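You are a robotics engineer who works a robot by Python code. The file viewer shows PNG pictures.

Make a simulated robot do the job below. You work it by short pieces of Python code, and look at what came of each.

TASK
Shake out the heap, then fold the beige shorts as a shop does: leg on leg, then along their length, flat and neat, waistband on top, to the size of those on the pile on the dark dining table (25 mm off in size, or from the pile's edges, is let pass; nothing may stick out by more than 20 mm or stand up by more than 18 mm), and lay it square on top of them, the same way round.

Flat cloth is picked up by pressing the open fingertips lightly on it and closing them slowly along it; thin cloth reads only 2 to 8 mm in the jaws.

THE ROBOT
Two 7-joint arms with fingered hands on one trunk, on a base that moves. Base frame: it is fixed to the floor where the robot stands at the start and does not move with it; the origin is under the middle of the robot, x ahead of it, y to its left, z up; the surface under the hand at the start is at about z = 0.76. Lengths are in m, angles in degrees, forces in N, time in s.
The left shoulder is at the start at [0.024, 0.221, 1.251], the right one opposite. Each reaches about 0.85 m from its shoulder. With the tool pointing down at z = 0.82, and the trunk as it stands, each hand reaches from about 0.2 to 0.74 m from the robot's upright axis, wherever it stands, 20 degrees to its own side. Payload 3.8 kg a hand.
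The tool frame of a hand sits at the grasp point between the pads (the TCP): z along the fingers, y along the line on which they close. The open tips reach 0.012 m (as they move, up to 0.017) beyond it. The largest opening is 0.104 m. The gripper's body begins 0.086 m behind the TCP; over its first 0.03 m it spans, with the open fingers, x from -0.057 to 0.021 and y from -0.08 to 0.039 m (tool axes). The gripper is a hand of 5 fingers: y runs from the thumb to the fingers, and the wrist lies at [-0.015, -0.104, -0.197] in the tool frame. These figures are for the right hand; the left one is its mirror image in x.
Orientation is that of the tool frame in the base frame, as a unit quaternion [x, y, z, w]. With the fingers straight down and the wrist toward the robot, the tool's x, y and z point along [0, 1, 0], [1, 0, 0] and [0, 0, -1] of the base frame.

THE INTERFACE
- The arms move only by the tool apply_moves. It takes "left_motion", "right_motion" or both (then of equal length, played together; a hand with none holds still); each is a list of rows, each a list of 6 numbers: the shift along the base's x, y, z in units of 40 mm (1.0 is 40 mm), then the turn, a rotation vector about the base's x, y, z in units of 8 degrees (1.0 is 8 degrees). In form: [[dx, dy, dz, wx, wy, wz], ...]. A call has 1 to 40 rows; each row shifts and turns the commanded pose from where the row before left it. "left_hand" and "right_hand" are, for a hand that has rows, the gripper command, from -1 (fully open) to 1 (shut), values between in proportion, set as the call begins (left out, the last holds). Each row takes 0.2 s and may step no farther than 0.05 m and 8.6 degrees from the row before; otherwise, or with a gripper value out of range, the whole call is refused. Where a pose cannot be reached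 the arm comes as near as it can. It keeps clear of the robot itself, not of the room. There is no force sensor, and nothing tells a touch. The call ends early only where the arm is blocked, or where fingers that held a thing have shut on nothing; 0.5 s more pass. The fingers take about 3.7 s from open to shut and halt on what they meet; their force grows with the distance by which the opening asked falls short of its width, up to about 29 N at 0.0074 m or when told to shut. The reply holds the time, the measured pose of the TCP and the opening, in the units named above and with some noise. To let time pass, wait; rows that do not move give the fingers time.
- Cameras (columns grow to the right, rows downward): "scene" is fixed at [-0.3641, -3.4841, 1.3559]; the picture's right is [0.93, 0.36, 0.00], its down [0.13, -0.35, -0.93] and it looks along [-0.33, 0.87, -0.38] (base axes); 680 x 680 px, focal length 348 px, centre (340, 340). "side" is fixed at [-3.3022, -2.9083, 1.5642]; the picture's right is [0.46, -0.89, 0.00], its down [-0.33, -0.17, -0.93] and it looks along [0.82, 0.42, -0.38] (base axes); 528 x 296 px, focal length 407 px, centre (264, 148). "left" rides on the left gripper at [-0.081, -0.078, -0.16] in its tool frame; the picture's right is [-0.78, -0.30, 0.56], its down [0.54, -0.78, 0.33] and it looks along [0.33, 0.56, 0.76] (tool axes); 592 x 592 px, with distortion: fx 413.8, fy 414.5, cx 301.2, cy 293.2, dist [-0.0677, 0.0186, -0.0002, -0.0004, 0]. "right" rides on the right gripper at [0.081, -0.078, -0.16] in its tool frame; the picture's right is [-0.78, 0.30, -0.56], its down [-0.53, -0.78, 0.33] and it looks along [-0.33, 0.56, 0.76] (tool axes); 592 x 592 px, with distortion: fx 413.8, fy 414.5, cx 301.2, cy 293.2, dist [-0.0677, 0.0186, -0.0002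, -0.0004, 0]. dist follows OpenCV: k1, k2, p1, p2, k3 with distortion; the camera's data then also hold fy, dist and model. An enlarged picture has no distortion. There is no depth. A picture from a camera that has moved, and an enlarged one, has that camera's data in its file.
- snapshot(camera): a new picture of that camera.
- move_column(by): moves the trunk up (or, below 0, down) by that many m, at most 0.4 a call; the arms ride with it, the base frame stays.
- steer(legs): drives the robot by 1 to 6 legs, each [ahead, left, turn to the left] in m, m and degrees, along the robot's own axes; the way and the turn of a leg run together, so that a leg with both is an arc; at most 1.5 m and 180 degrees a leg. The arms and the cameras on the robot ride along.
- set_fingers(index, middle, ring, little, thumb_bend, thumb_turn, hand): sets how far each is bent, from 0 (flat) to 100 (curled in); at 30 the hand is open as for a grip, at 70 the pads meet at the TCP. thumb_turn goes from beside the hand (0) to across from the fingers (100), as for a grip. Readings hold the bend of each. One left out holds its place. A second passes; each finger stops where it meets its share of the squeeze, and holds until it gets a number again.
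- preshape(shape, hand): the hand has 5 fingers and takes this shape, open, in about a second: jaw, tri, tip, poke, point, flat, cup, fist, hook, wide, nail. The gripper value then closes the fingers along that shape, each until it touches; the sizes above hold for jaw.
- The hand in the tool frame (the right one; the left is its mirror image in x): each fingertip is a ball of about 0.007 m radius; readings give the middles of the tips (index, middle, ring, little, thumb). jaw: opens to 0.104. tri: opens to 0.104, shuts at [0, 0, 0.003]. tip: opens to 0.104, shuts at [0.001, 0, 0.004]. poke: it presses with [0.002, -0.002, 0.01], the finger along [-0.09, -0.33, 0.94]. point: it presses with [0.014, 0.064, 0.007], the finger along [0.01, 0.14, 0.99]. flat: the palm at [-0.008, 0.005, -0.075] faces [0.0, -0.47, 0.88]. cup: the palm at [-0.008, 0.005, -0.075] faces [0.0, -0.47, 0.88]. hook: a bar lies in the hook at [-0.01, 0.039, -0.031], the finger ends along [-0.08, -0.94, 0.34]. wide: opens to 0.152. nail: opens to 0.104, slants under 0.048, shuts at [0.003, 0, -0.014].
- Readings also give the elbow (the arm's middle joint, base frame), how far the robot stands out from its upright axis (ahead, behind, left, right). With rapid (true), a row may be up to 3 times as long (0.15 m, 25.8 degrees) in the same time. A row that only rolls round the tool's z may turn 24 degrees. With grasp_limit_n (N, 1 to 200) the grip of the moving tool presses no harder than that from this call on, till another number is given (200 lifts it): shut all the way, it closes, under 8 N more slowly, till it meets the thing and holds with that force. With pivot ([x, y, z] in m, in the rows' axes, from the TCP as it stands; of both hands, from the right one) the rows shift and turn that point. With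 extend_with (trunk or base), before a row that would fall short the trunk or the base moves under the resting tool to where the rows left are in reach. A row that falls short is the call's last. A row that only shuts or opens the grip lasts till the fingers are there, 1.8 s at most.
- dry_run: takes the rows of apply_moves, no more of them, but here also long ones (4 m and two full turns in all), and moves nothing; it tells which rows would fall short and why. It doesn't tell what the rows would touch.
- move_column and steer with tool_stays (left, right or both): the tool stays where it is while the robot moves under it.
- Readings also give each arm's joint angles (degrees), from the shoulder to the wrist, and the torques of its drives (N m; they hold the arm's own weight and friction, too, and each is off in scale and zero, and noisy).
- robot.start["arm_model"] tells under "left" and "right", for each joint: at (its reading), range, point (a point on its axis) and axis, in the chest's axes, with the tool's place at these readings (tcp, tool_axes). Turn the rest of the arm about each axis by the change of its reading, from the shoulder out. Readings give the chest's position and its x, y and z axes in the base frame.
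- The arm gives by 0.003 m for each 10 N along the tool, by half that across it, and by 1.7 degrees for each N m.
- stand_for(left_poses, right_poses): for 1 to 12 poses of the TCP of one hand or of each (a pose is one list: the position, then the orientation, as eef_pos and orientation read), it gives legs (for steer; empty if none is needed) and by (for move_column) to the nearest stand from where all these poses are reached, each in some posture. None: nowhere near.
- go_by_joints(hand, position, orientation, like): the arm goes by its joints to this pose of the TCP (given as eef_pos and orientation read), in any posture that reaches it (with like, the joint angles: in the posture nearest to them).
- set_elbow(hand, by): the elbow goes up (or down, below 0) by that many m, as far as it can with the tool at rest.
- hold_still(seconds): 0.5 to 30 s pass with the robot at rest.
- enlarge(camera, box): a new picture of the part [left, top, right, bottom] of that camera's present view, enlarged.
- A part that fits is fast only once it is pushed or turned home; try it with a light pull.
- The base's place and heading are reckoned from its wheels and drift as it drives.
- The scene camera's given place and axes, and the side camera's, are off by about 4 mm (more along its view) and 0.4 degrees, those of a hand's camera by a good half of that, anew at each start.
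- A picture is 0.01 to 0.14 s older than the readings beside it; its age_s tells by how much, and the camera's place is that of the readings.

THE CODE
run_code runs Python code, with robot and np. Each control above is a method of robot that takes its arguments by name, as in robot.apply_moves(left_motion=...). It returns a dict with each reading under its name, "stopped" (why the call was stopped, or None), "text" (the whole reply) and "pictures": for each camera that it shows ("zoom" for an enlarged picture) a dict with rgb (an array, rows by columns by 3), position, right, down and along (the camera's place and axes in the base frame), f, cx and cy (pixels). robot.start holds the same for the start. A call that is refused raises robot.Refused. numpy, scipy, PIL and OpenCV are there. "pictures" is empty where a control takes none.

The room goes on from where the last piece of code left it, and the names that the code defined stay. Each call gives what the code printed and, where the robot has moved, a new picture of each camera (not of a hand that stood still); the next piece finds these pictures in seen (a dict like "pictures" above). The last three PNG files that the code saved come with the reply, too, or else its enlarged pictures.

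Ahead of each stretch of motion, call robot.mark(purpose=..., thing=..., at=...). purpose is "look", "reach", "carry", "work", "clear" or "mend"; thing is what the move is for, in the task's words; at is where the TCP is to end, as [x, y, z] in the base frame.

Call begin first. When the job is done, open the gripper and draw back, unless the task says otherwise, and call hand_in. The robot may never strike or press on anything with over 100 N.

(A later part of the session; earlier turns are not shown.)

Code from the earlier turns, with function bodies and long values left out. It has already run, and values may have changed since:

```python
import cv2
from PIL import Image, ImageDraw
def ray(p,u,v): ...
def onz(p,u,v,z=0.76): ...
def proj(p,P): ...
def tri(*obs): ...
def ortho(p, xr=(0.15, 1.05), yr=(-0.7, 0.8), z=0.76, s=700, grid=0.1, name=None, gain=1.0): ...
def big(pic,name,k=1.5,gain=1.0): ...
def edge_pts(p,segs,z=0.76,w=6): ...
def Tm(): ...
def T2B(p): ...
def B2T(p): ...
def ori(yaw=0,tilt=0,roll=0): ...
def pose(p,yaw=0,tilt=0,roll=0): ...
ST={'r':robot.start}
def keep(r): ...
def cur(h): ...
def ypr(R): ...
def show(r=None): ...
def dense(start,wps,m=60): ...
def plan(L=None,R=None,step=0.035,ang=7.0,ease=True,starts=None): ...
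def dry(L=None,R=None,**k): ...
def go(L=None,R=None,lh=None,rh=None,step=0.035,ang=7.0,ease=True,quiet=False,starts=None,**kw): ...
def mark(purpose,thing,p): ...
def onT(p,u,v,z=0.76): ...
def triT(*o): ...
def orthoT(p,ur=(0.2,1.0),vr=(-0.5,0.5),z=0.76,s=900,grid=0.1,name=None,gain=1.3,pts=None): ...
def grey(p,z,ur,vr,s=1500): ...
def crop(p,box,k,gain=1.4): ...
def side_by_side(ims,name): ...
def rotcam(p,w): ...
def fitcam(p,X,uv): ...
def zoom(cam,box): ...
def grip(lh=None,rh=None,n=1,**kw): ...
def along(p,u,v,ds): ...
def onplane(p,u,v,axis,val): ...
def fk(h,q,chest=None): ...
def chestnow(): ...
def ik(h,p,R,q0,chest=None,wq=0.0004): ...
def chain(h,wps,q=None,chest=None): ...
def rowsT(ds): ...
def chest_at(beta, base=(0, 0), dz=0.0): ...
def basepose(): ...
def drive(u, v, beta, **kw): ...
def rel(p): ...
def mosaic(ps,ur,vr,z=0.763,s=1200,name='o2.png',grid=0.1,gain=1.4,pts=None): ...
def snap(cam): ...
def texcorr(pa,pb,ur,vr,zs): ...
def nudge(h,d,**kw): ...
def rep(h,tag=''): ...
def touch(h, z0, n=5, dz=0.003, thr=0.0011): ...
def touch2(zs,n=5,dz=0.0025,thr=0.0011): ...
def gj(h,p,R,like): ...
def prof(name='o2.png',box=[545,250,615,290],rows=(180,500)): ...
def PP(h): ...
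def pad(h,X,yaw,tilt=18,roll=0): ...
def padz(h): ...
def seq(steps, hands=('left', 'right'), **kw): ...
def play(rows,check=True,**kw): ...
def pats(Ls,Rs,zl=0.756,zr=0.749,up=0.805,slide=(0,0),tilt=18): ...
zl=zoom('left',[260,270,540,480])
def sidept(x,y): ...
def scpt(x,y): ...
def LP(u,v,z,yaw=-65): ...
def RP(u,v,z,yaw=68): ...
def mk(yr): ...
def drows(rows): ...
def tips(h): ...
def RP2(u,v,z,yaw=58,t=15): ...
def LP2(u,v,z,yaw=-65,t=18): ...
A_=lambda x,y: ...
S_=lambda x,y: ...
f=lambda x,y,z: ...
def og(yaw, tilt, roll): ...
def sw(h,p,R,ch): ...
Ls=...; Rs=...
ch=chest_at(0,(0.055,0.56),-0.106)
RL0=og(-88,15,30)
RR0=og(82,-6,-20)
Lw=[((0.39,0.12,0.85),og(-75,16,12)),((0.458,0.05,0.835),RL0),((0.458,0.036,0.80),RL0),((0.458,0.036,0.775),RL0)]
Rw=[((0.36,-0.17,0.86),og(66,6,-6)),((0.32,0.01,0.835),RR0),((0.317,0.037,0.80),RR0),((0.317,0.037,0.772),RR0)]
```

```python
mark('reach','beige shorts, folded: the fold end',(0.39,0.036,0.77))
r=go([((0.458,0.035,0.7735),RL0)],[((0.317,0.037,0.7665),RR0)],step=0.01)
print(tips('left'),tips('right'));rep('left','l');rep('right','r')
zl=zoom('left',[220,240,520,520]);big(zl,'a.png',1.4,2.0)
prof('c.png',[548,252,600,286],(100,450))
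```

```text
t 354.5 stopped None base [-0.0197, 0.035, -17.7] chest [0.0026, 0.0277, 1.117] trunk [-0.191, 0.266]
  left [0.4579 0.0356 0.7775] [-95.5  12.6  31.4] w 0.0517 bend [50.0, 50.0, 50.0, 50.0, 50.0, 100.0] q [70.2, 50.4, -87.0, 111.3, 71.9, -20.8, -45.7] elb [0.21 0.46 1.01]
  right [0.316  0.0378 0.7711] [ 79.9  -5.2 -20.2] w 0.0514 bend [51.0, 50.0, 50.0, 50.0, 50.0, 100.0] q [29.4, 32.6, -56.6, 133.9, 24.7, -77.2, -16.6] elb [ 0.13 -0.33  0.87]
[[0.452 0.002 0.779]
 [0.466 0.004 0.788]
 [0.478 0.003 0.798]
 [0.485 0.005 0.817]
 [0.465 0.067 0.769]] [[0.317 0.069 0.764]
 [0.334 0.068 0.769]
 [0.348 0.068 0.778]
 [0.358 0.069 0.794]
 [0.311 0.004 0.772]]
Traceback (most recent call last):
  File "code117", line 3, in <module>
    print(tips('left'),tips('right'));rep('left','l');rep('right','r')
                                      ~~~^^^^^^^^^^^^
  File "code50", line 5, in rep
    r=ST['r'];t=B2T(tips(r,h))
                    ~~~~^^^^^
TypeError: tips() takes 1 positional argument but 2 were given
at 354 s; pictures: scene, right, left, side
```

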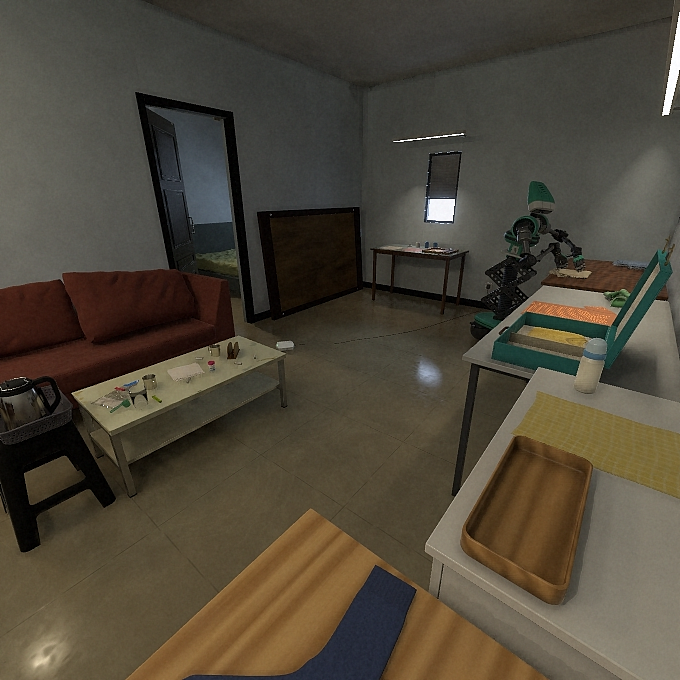

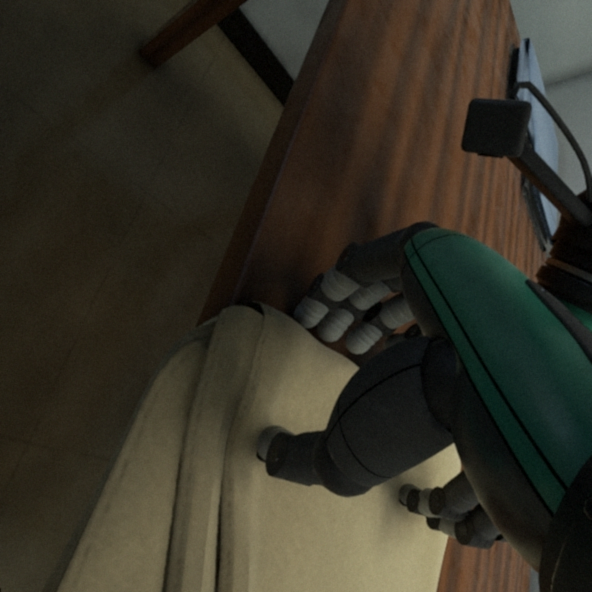

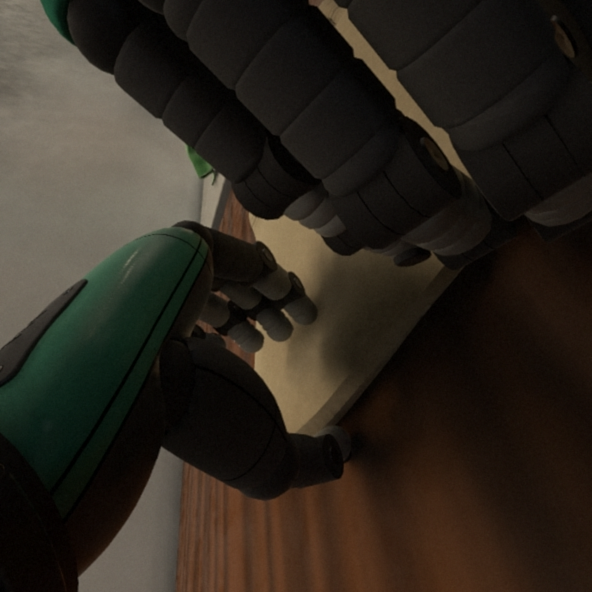

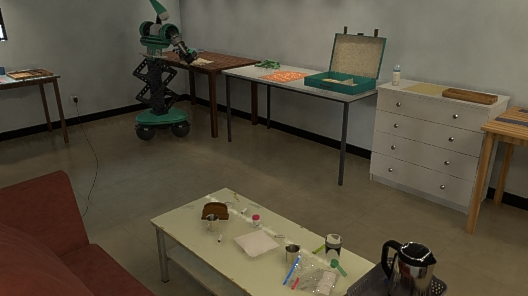

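```python
def tipsT(h):
    p,R=cur(h);return np.array([p+Tm().T@R.apply(t) for t in ST['r'][h+'_fingertips']]).round(3)
def tips(r,h): return np.array([T2B(t) for t in tipsT(h)])
RL1=og(-88,23,30);RR1=og(82,-14,-20)
st={'left':(np.array([0.458,0.035,0.7735]),RL0),'right':(np.array([0.317,0.037,0.7665]),RR0)}
rows=plan([((0.458,0.035,0.7745),RL1)],[((0.317,0.037,0.768),RR1)],step=0.01,ang=1.35,ease=False,starts=st)
for k in rows: rows[k]+=[[0]*6]*5
mark('carry','beige shorts, folded: pinch the fold and lift',(0.39,0.036,0.805))
r=keep(robot.apply_moves(**rows,left_hand=1,right_hand=1));show(r)
zl=zoom('left',[220,240,520,520]);big(zl,'a.png',1.4,2.0)
zr=zoom('right',[150,250,450,550]);big(zr,'b.png',1.4,2.0)
prof('c.png',[548,252,600,286],(100,450))
```

```text
t 357.2 stopped None base [-0.0196, 0.0349, -17.7] chest [0.0039, 0.0277, 1.1157] trunk [-0.191, 0.266]
  left [0.4574 0.0346 0.7774] [-100.2   19.9   32.4] w 0.0042 bend [67.0, 69.0, 71.0, 71.0, 66.0, 100.0] q [64.5, 51.4, -82.1, 107.6, 107.0, -18.6, -83.4] elb [0.2  0.46 0.99]
  right [0.3165 0.0398 0.7724] [ 77.2 -12.9 -20.7] w 0.0113 bend [65.0, 66.0, 71.0, 72.0, 63.0, 100.0] q [33.6, 26.1, -60.0, 131.1, 21.1, -88.9, -14.1] elb [ 0.16 -0.3   0.86]
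at 358 s; pictures: scene, right, left, side, a.png, b.png, c.png
```

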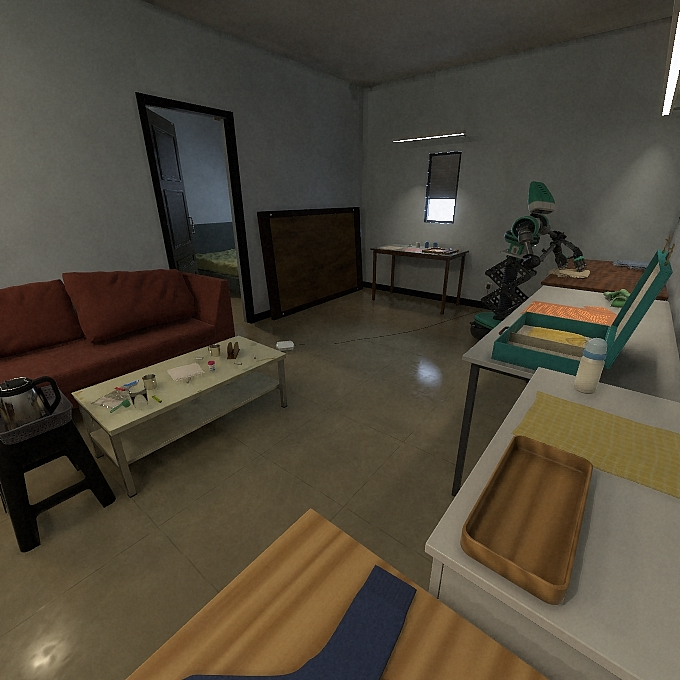

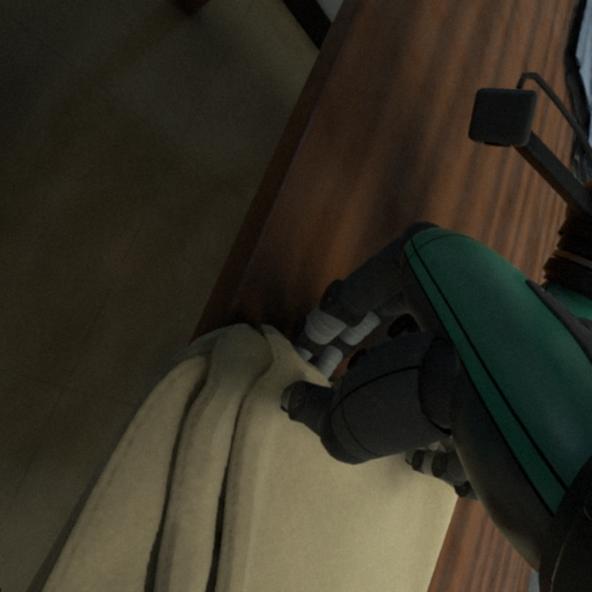

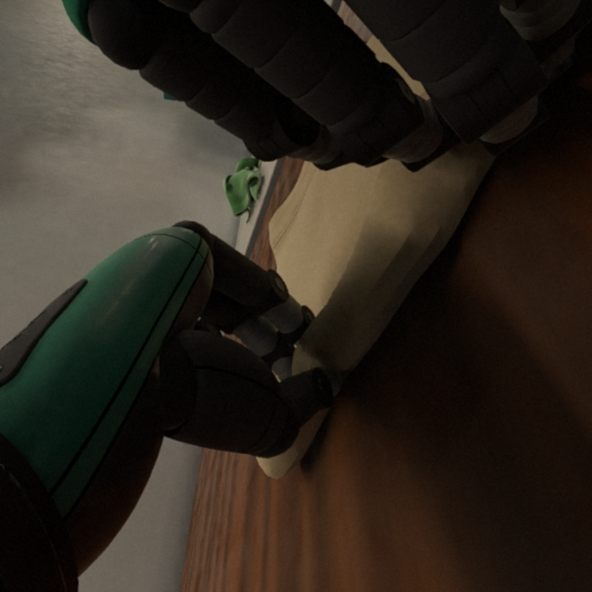

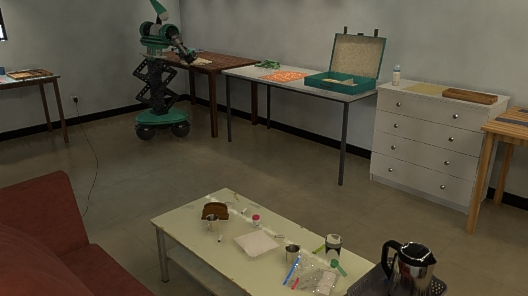

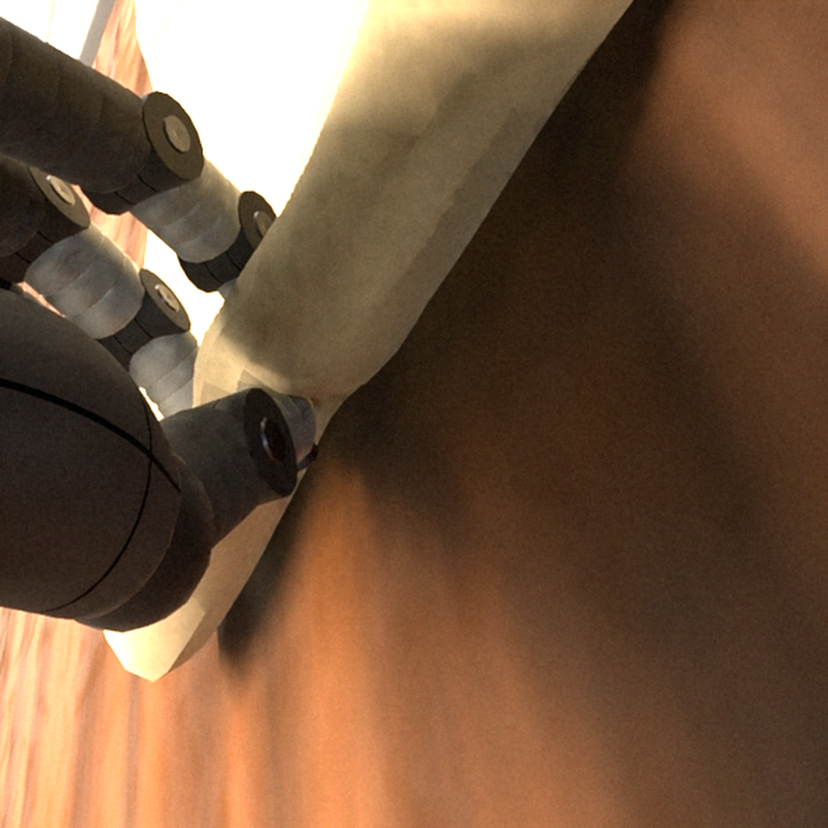

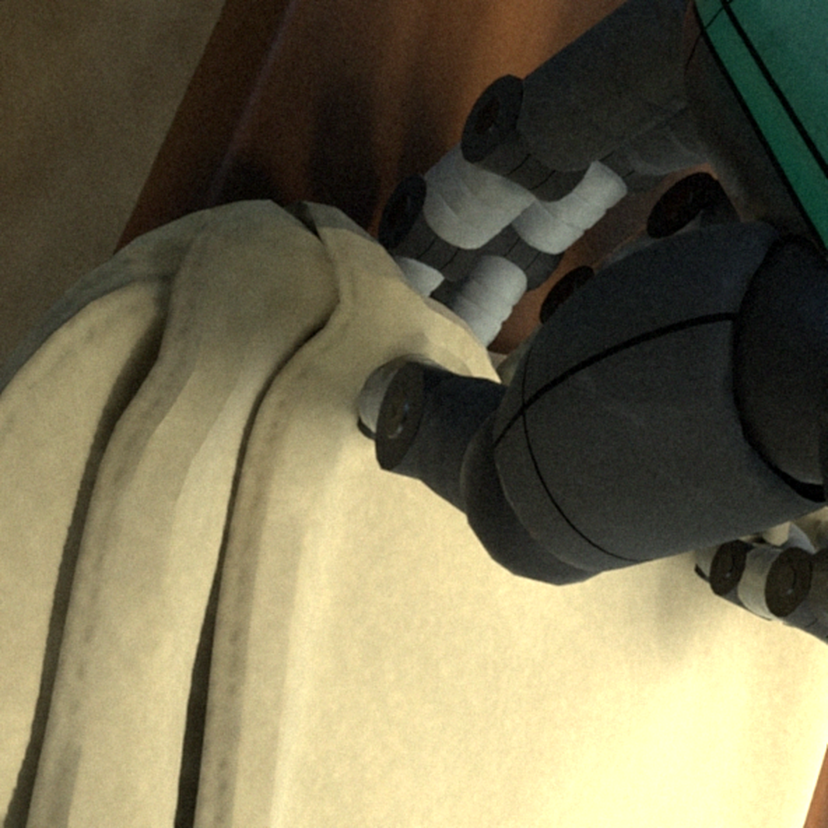

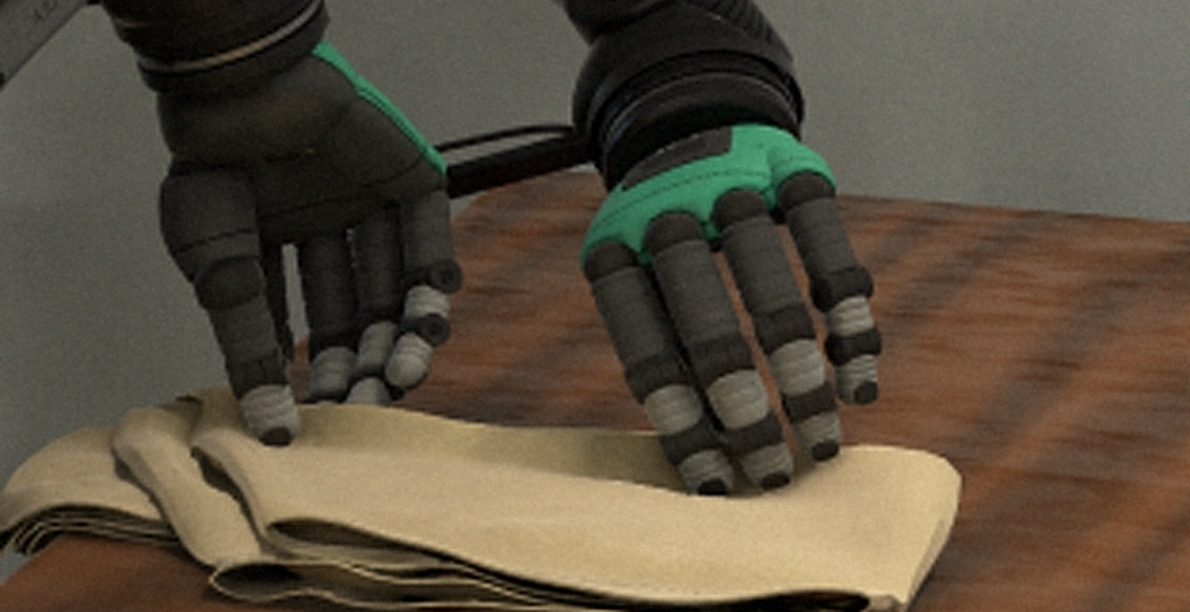

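```python
st={'left':(np.array([0.458,0.035,0.7745]),RL1),'right':(np.array([0.317,0.037,0.768]),RR1)}
r=go([((0.458,0.030,0.82),og(-88,23,30))],[((0.317,0.033,0.816),og(82,-10,-20))],step=0.012,starts=st)
zl=zoom('left',[220,200,592,560]);big(zl,'a.png',1.5,2.2)
zr=zoom('right',[100,250,450,592]);big(zr,'b.png',1.4,2.0)
prof('c.png',[545,250,605,288],(100,480))
```

```text
t 360.3 stopped None base [-0.0196, 0.035, -17.7] chest [0.0045, 0.027, 1.1163] trunk [-0.191, 0.266]
  left [0.4587 0.0302 0.8201] [-100.    19.7   32.1] w 0.0 bend [66.0, 71.0, 72.0, 72.0, 69.0, 99.0] q [72.5, 53.1, -85.1, 111.9, 102.1, -19.4, -72.0] elb [0.21 0.46 1.02]
  right [0.3169 0.0325 0.8154] [ 78.4  -9.8 -20.3] w 0.0 bend [67.0, 69.0, 72.0, 72.0, 69.0, 100.0] q [34.3, 26.7, -54.4, 136.7, 26.8, -92.1, -15.0] elb [ 0.16 -0.3   0.87]
at 360 s; pictures: scene, right, left, side, a.png, b.png, c.png
```

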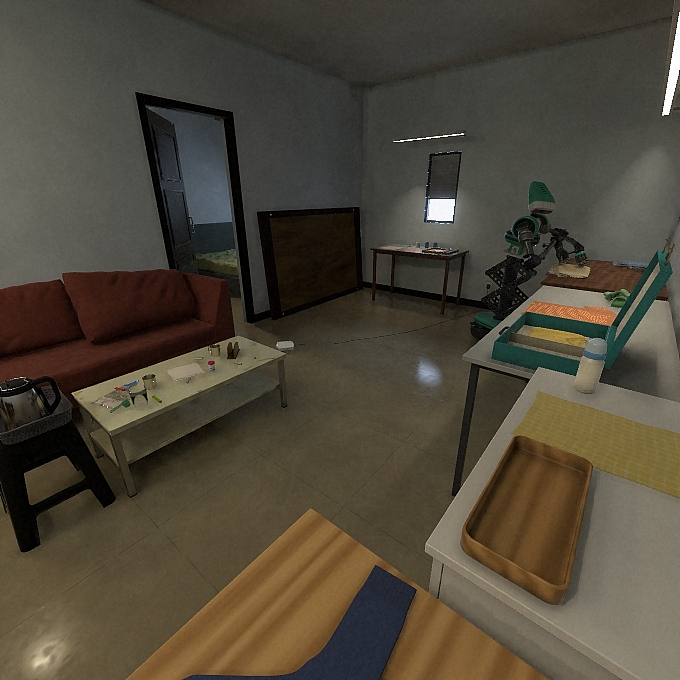

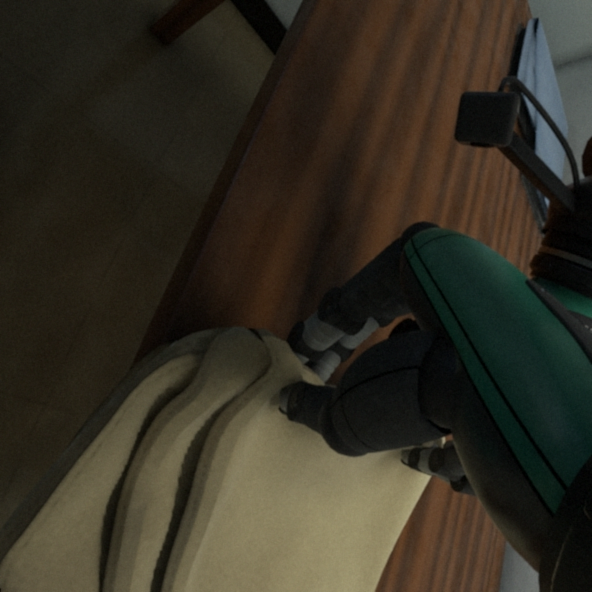

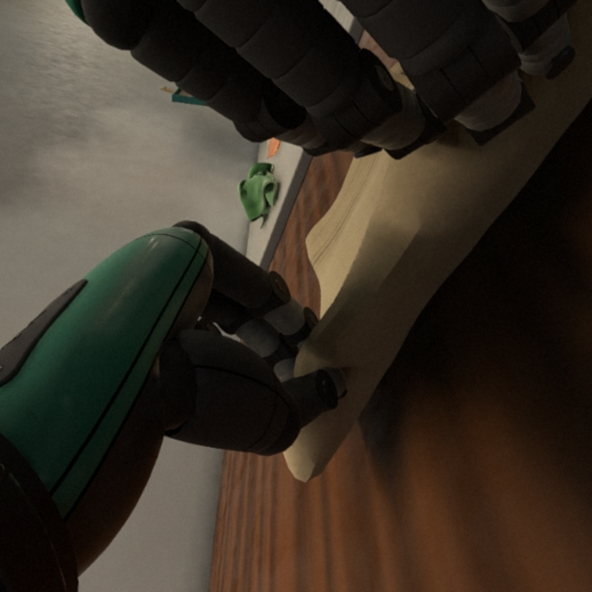

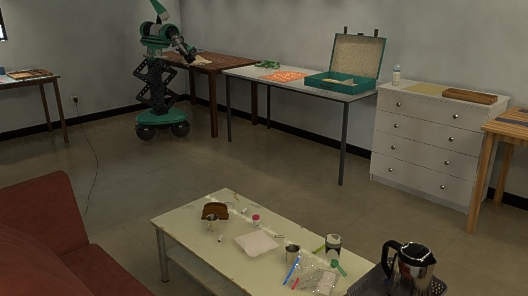

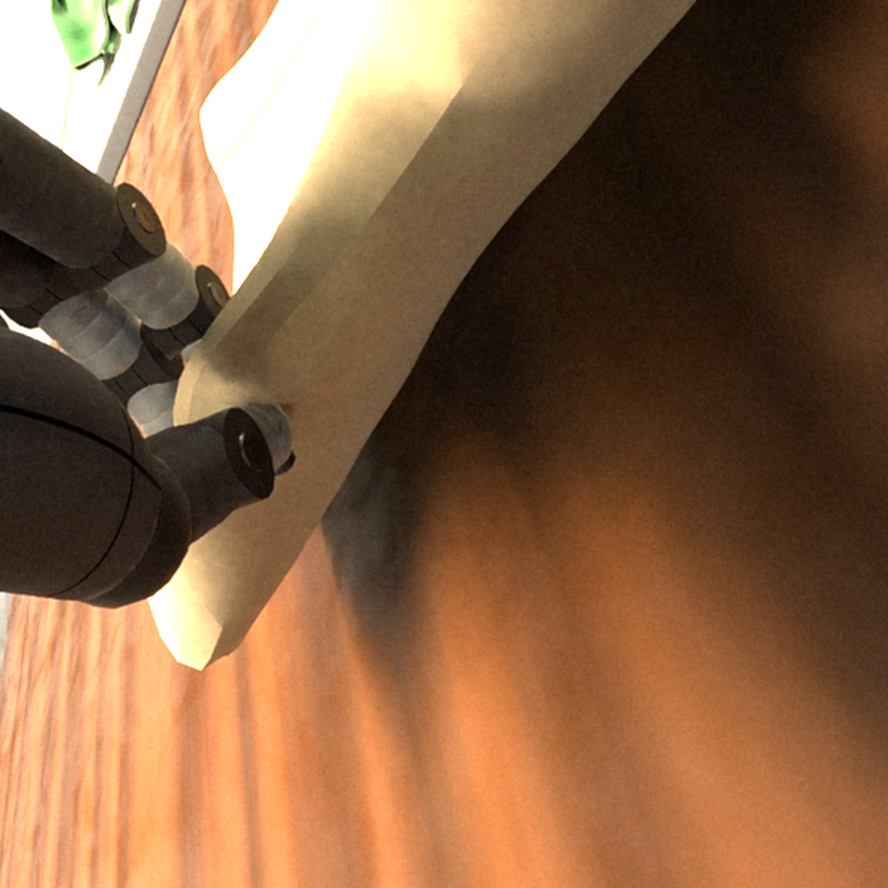

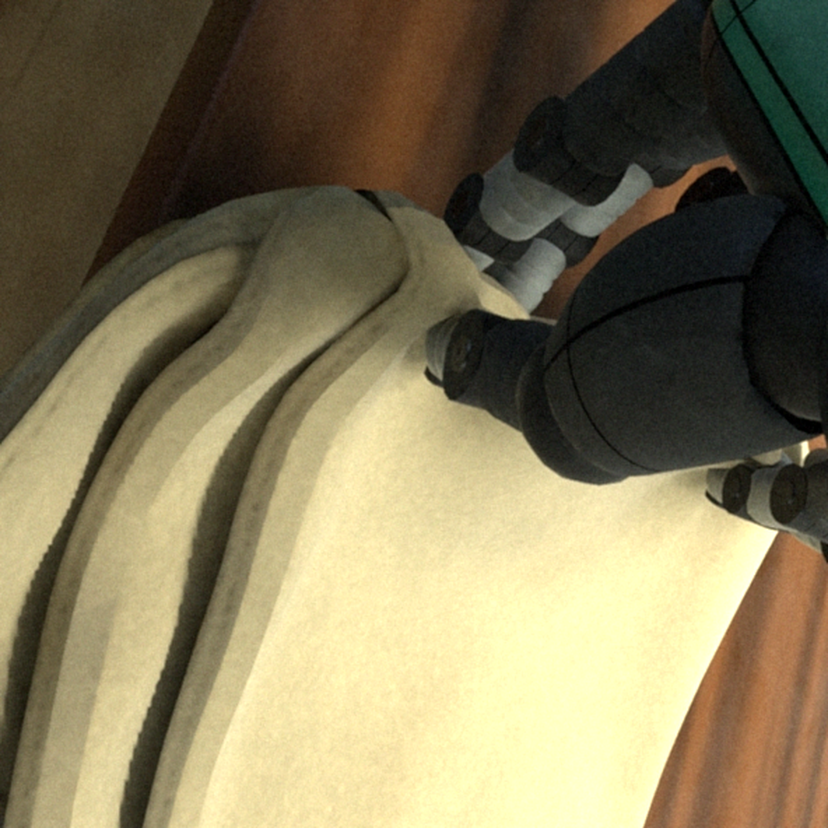

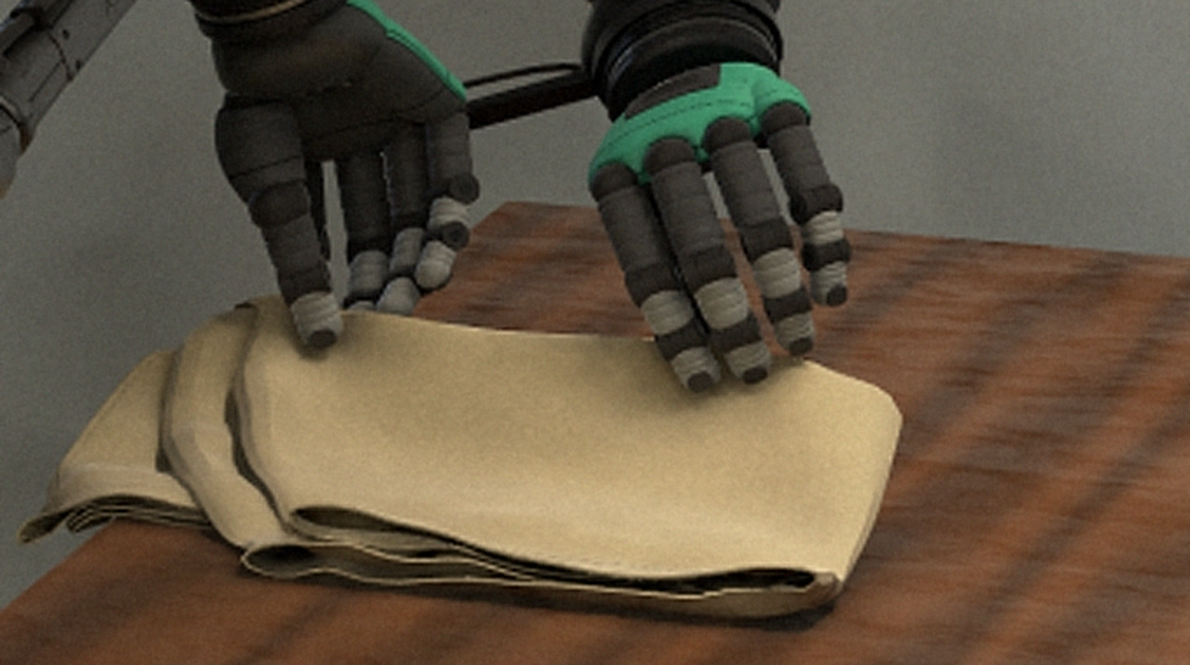

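```python
DU=0.141
P_=[(0.47,0.018,0.885),(0.49,0.003,0.97),(0.52,-0.008,1.05),(0.58,-0.018,1.10),(0.66,-0.025,1.11)]
OL=[og(-87,24,31),og(-85,24,33),og(-82,25,35),og(-79,26,38),og(-75,27,41)]
OR=[og(82,-8,-21),og(81,-5,-22),og(80,-2,-24),og(78,1,-26),og(77,4,-28)]
Lw=[(p,o) for p,o in zip(P_,OL)];Rw=[((p[0]-DU,p[1]+0.003,p[2]-0.004),o) for p,o in zip(P_,OR)]
d=dry(Lw,Rw,step=0.022)
if 'every row' in d['text']:
    mark('carry','beige shorts, folded: to the pile',(0.59,-0.025,1.11))
    r=go(Lw,Rw,step=0.022)
    sc=zoom('scene',[565,222,625,282]);big(sc,'a.png',1.5,1.5)
    zs=zoom('side',[175,20,235,72]);big(zs,'b.png',2,1.5)
```

```text
dry 20 every row is in reach
left fingertips at the last pose, as now bent (base frame): [[0.615, -0.238, 1.106], [0.629, -0.232, 1.114], [0.64, -0.227, 1.127], [0.644, -0.224, 1.146], [0.619, -0.22, 1.102]]
right fingertips at the last pose, as now bent (base frame): [[0.488, -0.174, 1.099], [0.502, -0.179, 1.107], [0.509, -0.193, 1.119], [0.515, -0.196, 1.136], [0.487, -0.192, 1.105]]
t 365.6 stopped None base [-0.0196, 0.035, -17.7] chest [0.0048, 0.0268, 1.115] trunk [-0.191, 0.266]
  left [ 0.6594 -0.025   1.11  ] [-93.4  20.1  44.3] w 0.0 bend [67.0, 70.0, 72.0, 72.0, 69.0, 99.0] q [102.7, 25.3, -74.3, 74.1, 101.0, -36.8, -58.2] elb [0.31 0.35 1.13]
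  right [ 0.5195 -0.0224  1.1059] [ 79.    3.8 -28.1] w 0.0 bend [69.0, 68.0, 72.0, 72.0, 69.0, 100.0] q [80.6, 26.6, -34.1, 104.9, 67.8, -91.0, -28.4] elb [ 0.3  -0.31  1.04]
at 367 s; pictures: scene, right, left, side, a.png, b.png
```

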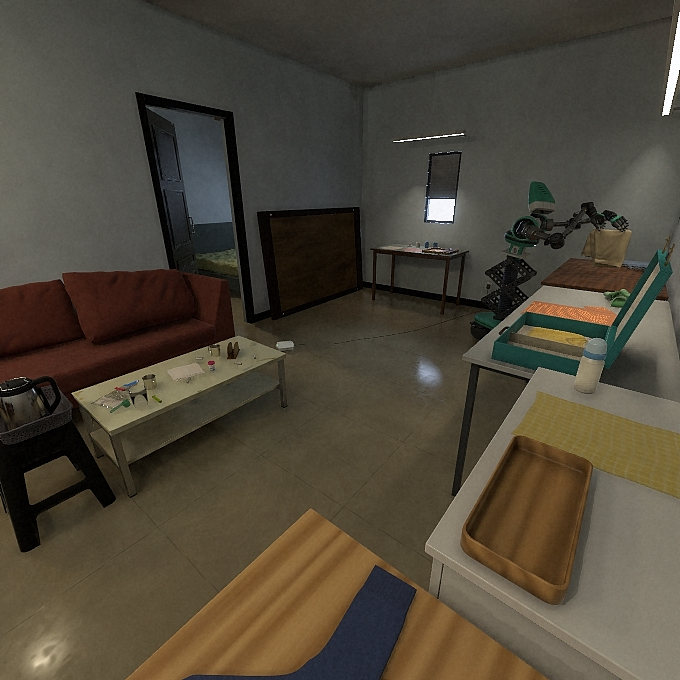

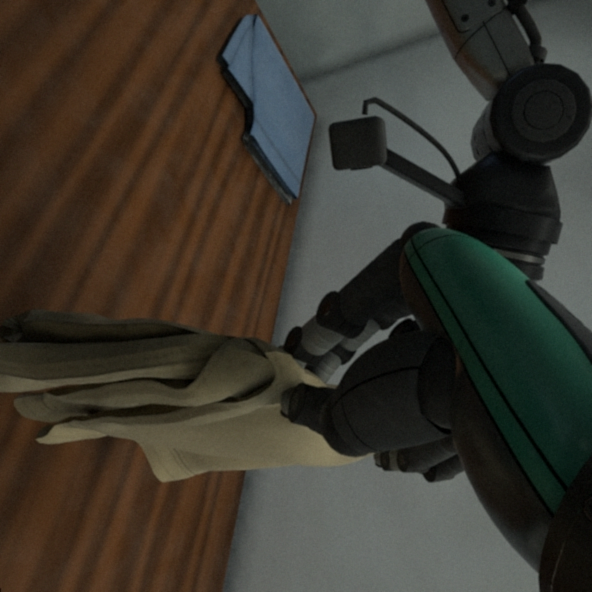

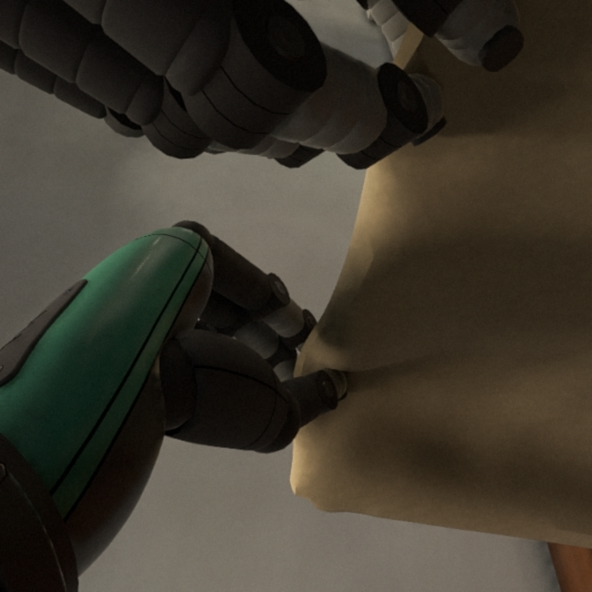

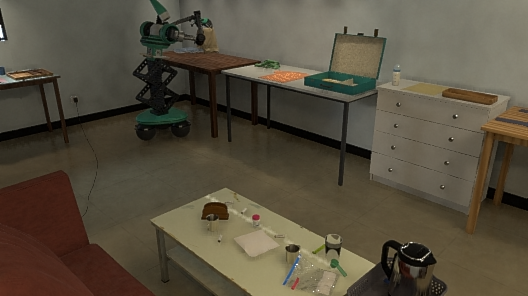

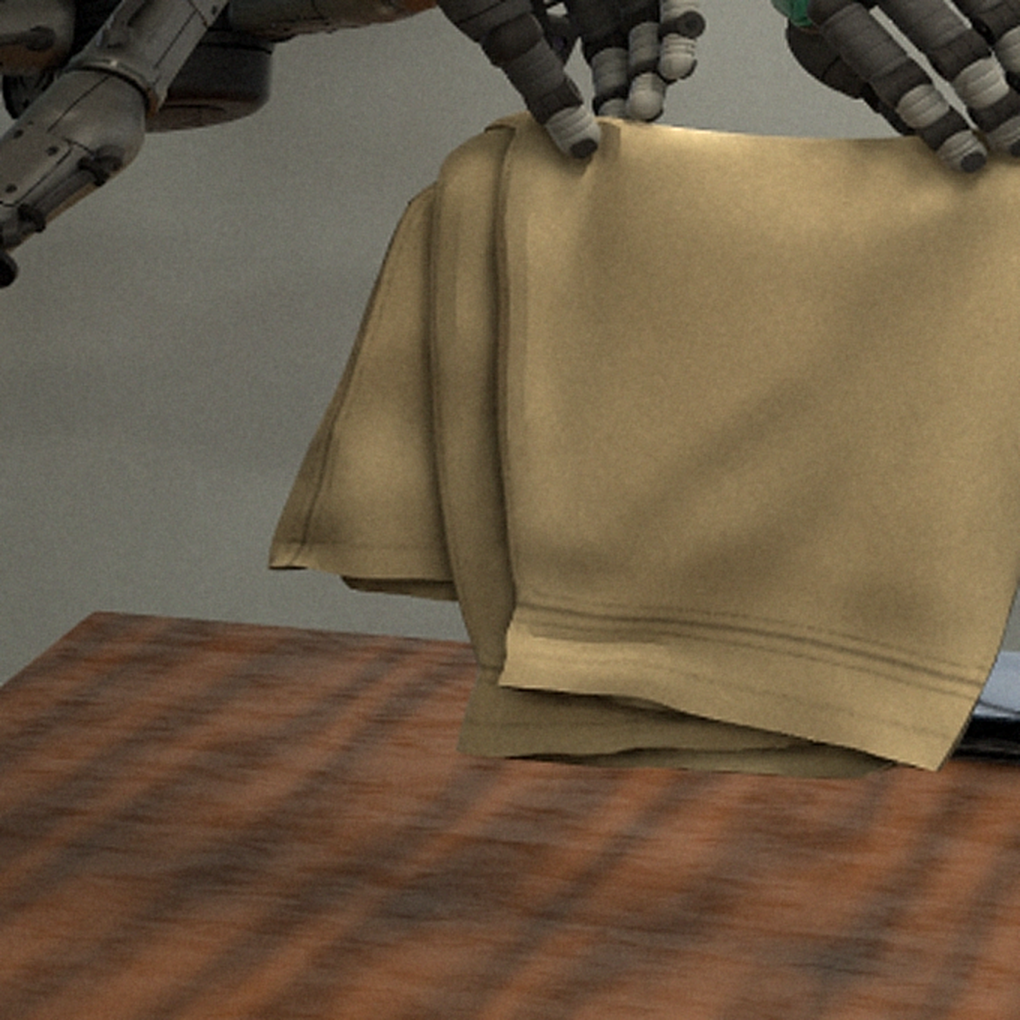

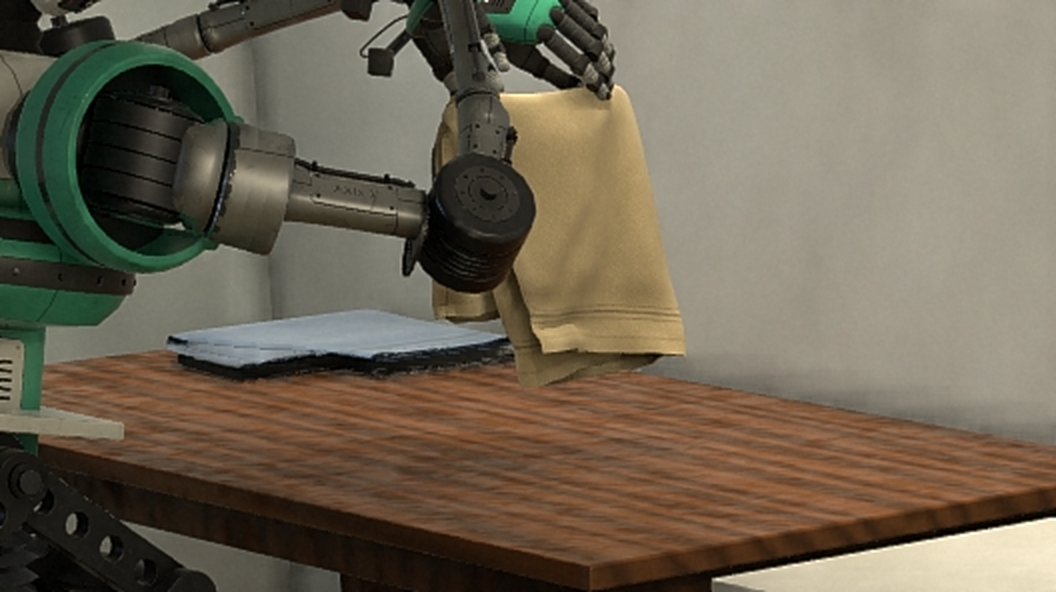

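```python
def orthoV(p,v,ur,zr_,s=2200,name='a.png',gain=1.4,grid=0.05):
    U,Z=np.meshgrid(np.arange(ur[0],ur[1],1/s),np.arange(zr_[1],zr_[0],-1/s))
    X=np.stack([U,np.full_like(U,v),Z],-1).reshape(-1,3)@Tm().T
    d=X-np.array(p['position']);w=d@np.array(p['along'])
    x=(p['cx']+p['f']*(d@np.array(p['right']))/w).reshape(U.shape).astype(np.float32);y=(p['cy']+p['f']*(d@np.array(p['down']))/w).reshape(U.shape).astype(np.float32)
    im=np.clip(cv2.remap(p['rgb'],x,y,cv2.INTER_CUBIC)*gain,0,255).astype(np.uint8).copy()
    for u in np.arange(np.ceil(ur[0]/grid)*grid,ur[1],grid):
        c=int((u-ur[0])*s);cv2.line(im,(c,0),(c,im.shape[0]),(0,200,200),1);cv2.putText(im,'%.2f'%u,(c+2,12),0,0.4,(255,255,0))
    for z in np.arange(np.ceil(zr_[0]/grid)*grid,zr_[1],grid):
        c=int((zr_[1]-z)*s);cv2.line(im,(0,c),(im.shape[1],c),(0,200,200),1);cv2.putText(im,'%.2f'%z,(2,c-2),0,0.4,(255,255,0))
    Image.fromarray(im).save(name)
sc=zoom('scene',[572,215,637,280]);orthoV(sc,-0.035,(0.38,0.80),(0.78,1.18))
print(tipsT('left'),tipsT('right'))
```

```text
[[ 0.659 -0.037  1.107]
 [ 0.672 -0.026  1.114]
 [ 0.679 -0.019  1.127]
 [ 0.682 -0.016  1.146]
 [ 0.658 -0.019  1.101]] [[ 0.516 -0.019  1.1  ]
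 [ 0.533 -0.017  1.107]
 [ 0.543 -0.028  1.119]
 [ 0.55  -0.029  1.137]
 [ 0.523 -0.036  1.104]]
at 367 s; pictures: a.png
```

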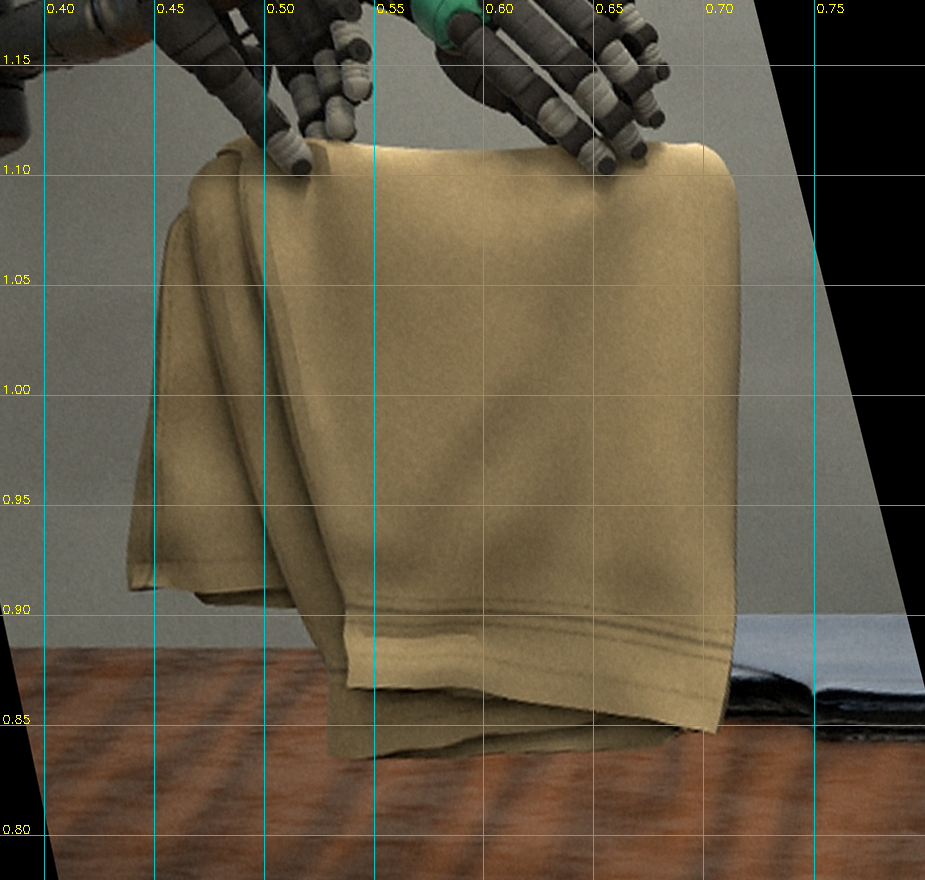

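```python
ch=chest_at(0,(-0.029,0.027),-0.13)
ql=chain('left',[cur('left')],None,ch);qr=chain('right',[cur('right')],None,ch)
ch=chest_at(0,(0.058,0.59),-0.13)
PP_=[(0.847,0.50,1.09),(0.847,0.535,1.058),(0.847,0.66,0.935),(0.847,0.775,0.805),(0.847,0.83,0.805)]
OL=[og(-70,27,46),og(-70,27,46),og(-74,27,43),og(-72,27,44),og(-68,25,44)]
OR=[og(76,6,-30),og(76,6,-30),og(76,0,-30),og(74,-6,-30),og(72,0,-30)]
Lw=[(p,o) for p,o in zip(PP_,OL)];Rw=[((p[0]-DU,p[1]+0.003,p[2]-0.004),o) for p,o in zip(PP_,OR)]
chain('left',Lw,ql,ch);chain('right',Rw,qr,ch)
print([round(sw('left',p,R,ch),3) for p,R in Lw],[round(sw('right',p,R,ch),3) for p,R in Rw])
```

```text
l [ 0.66 -0.03  1.11] q [116.  23. -71.  71. 102. -45. -53.] err 0.000 0.0 elb [0.33 0.34 1.07] wr [0.54 0.13 1.22]
r [ 0.52 -0.02  1.11] q [  99.   21.  -31.   97.   72. -100.  -26.] err 0.000 0.0 elb [ 0.34 -0.28  1.01] wr [ 0.42 -0.12  1.28]
l [0.85 0.5  1.09] q [117.  -2. -68.  29. 105. -43. -77.] err 0.000 0.0 elb [0.43 0.77 1.08] wr [0.71 0.64 1.19]
l [0.85 0.54 1.06] q [112.   9. -69.  43. 103. -41. -74.] err 0.000 0.0 elb [0.43 0.83 1.05] wr [0.71 0.68 1.16]
l [0.85 0.66 0.94] q [ 95.  25. -61.  53. 113. -46. -94.] err 0.000 0.0 elb [0.42 0.91 0.97] wr [0.72 0.81 1.04]
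l [0.85 0.78 0.8 ] q [  80.   31.  -51.   47.  121.  -49. -118.] err 0.000 0.0 elb [0.39 0.94 0.91] wr [0.72 0.92 0.91]
l [0.85 0.83 0.8 ] q [  79.   36.  -51.   49.  121.  -47. -115.] err 0.000 0.0 elb [0.37 0.97 0.92] wr [0.7  0.96 0.91]
r [0.71 0.5  1.09] q [ 99.  21. -32.  79.  70. -91. -44.] err 0.000 0.0 elb [0.42 0.28 1.  ] wr [0.6  0.4  1.25]
r [0.71 0.54 1.05] q [ 95.  19. -35.  82.  67. -88. -41.] err 0.000 0.0 elb [0.42 0.29 0.99] wr [0.6  0.44 1.22]
r [0.71 0.66 0.93] q [ 88.   7. -49.  81.  51. -78. -30.] err 0.000 0.0 elb [0.43 0.35 0.94] wr [0.6  0.58 1.11]
r [0.71 0.78 0.8 ] q [ 85. -13. -62.  56.  36. -65. -21.] err 0.000 0.0 elb [0.41 0.46 0.93] wr [0.6  0.72 0.99]
r [0.71 0.83 0.8 ] q [ 87. -21. -61.  45.  36. -57. -21.] err 0.000 0.0 elb [0.4  0.5  0.94] wr [0.59 0.76 0.98]
[np.float64(0.616), np.float64(0.598), np.float64(0.581), np.float64(0.593), np.float64(0.589)] [np.float64(0.517), np.float64(0.507), np.float64(0.512), np.float64(0.576), np.float64(0.597)]
at 367 s; pictures: none, as the robot has not moved
```

```python
r=keep(robot.move_column(by=-0.095,tool_stays='both'));show(r);print(r['stands out'],chestnow())
sc=zoom('scene',[490,225,600,335])
orthoV(sc,-0.06,(-0.2,0.45),(0.4,1.1),1400,'a.png',2.0)
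for h in ('left','right'):
    P,Rr,pts=fk(h,ST['r'][h+'_joint angles']);print(h,pts[1].round(3))
```

```text
t 369.4 stopped None base [-0.0196, 0.035, -17.7] chest [0.0458, 0.0137, 1.008] trunk [-0.096, 0.361]
  left [ 0.6593 -0.0258  1.1115] [-93.5  19.9  44.4] w 0.0 bend [67.0, 71.0, 72.0, 72.0, 69.0, 99.0] q [121.8, 24.6, -69.4, 74.7, 100.0, -47.1, -49.0] elb [0.34 0.35 1.06]
  right [ 0.5194 -0.0217  1.1067] [ 78.9   3.9 -28.1] w 0.0 bend [69.0, 68.0, 72.0, 72.0, 69.0, 100.0] q [105.1, 20.4, -29.8, 98.3, 73.0, -103.2, -23.2] elb [ 0.36 -0.28  1.  ]
[0.72, 0.37, 0.4, 0.38] (array([0.03937224, 0.02711378, 1.008     ]), array([[ 9.42749029e-01, -3.72426988e-03,  3.33361608e-01],
       [ 3.53107684e-03,  9.99958929e-01,  1.21994870e-03],
       [-3.33400000e-01,  1.00000000e-04,  9.42800000e-01]]))
left [0.076 0.248 0.995]
right [ 0.078 -0.194  0.995]
at 370 s; pictures: scene, side, a.png
```

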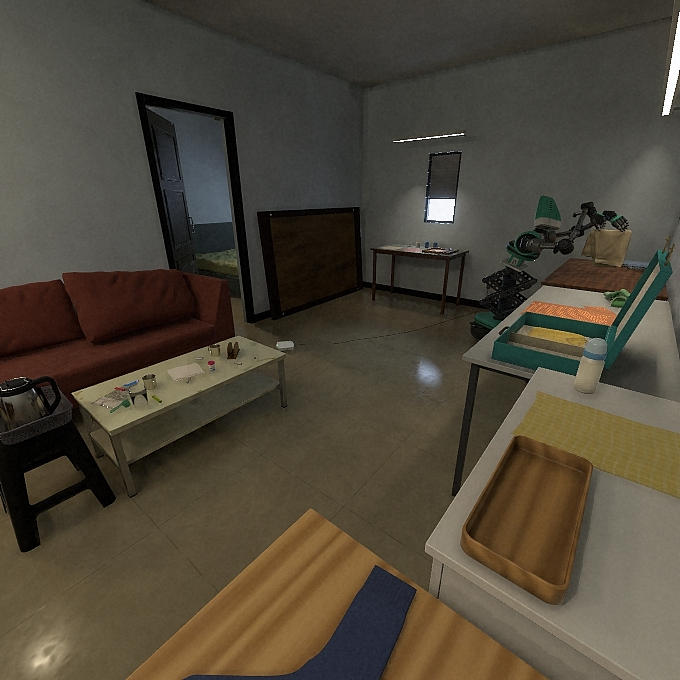

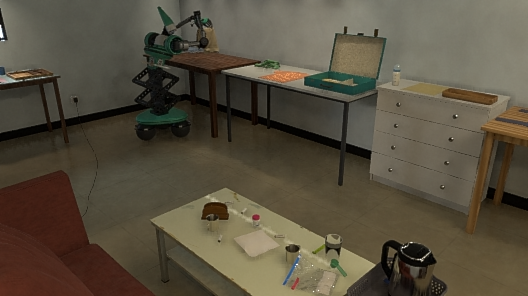

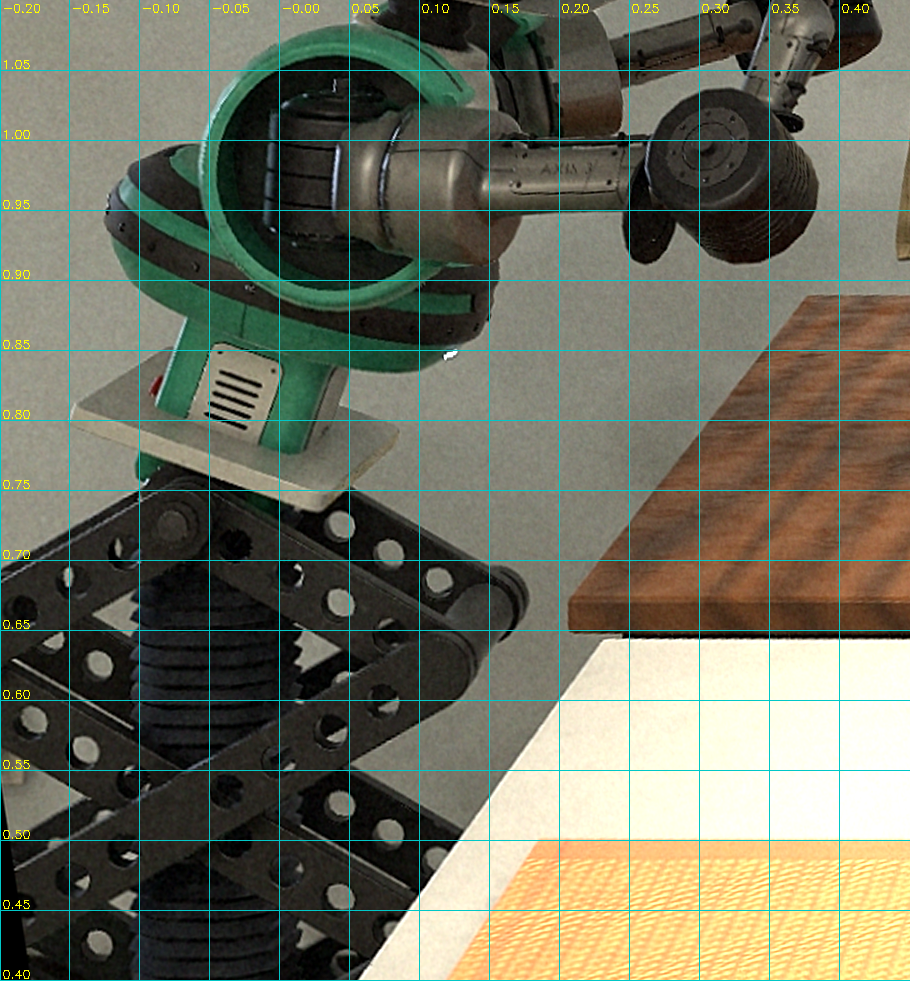

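```python
mark('carry','beige shorts, folded: to the pile',(0.668,0.53,1.11))
r=drive(0.05,0.58,0);show(r)
PR=snap('right');PL=snap('left')
sc=zoom('scene',[590,215,655,280]);orthoV(sc,0.52,(0.48,1.0),(0.72,1.18),2000,'a.png',1.5)
orthoT(PR,(0.55,1.0),(0.45,0.9),0.783,2200,0.05,'b.png',1.6)
```

```text
base [0.05  0.577 1.3  ] None
t 374.0 stopped None base [0.2247, 0.5342, -16.6] chest [0.29, 0.5159, 1.0079] trunk [-0.095, 0.361]
  left [0.7382 0.5351 1.1096] [-92.8  20.   44.4] w 0.0 bend [67.0, 71.0, 72.0, 72.0, 69.0, 99.0] q [121.7, 24.6, -69.4, 74.8, 100.0, -47.0, -49.0] elb [0.42 0.9  1.06]
  right [0.5987 0.5368 1.1056] [ 79.6   3.8 -28. ] w 0.0 bend [69.0, 68.0, 72.0, 72.0, 69.0, 100.0] q [105.0, 20.4, -29.8, 98.4, 73.0, -103.1, -23.2] elb [0.44 0.28 1.  ]
at 375 s; pictures: scene, right, left, side, a.png, b.png
```

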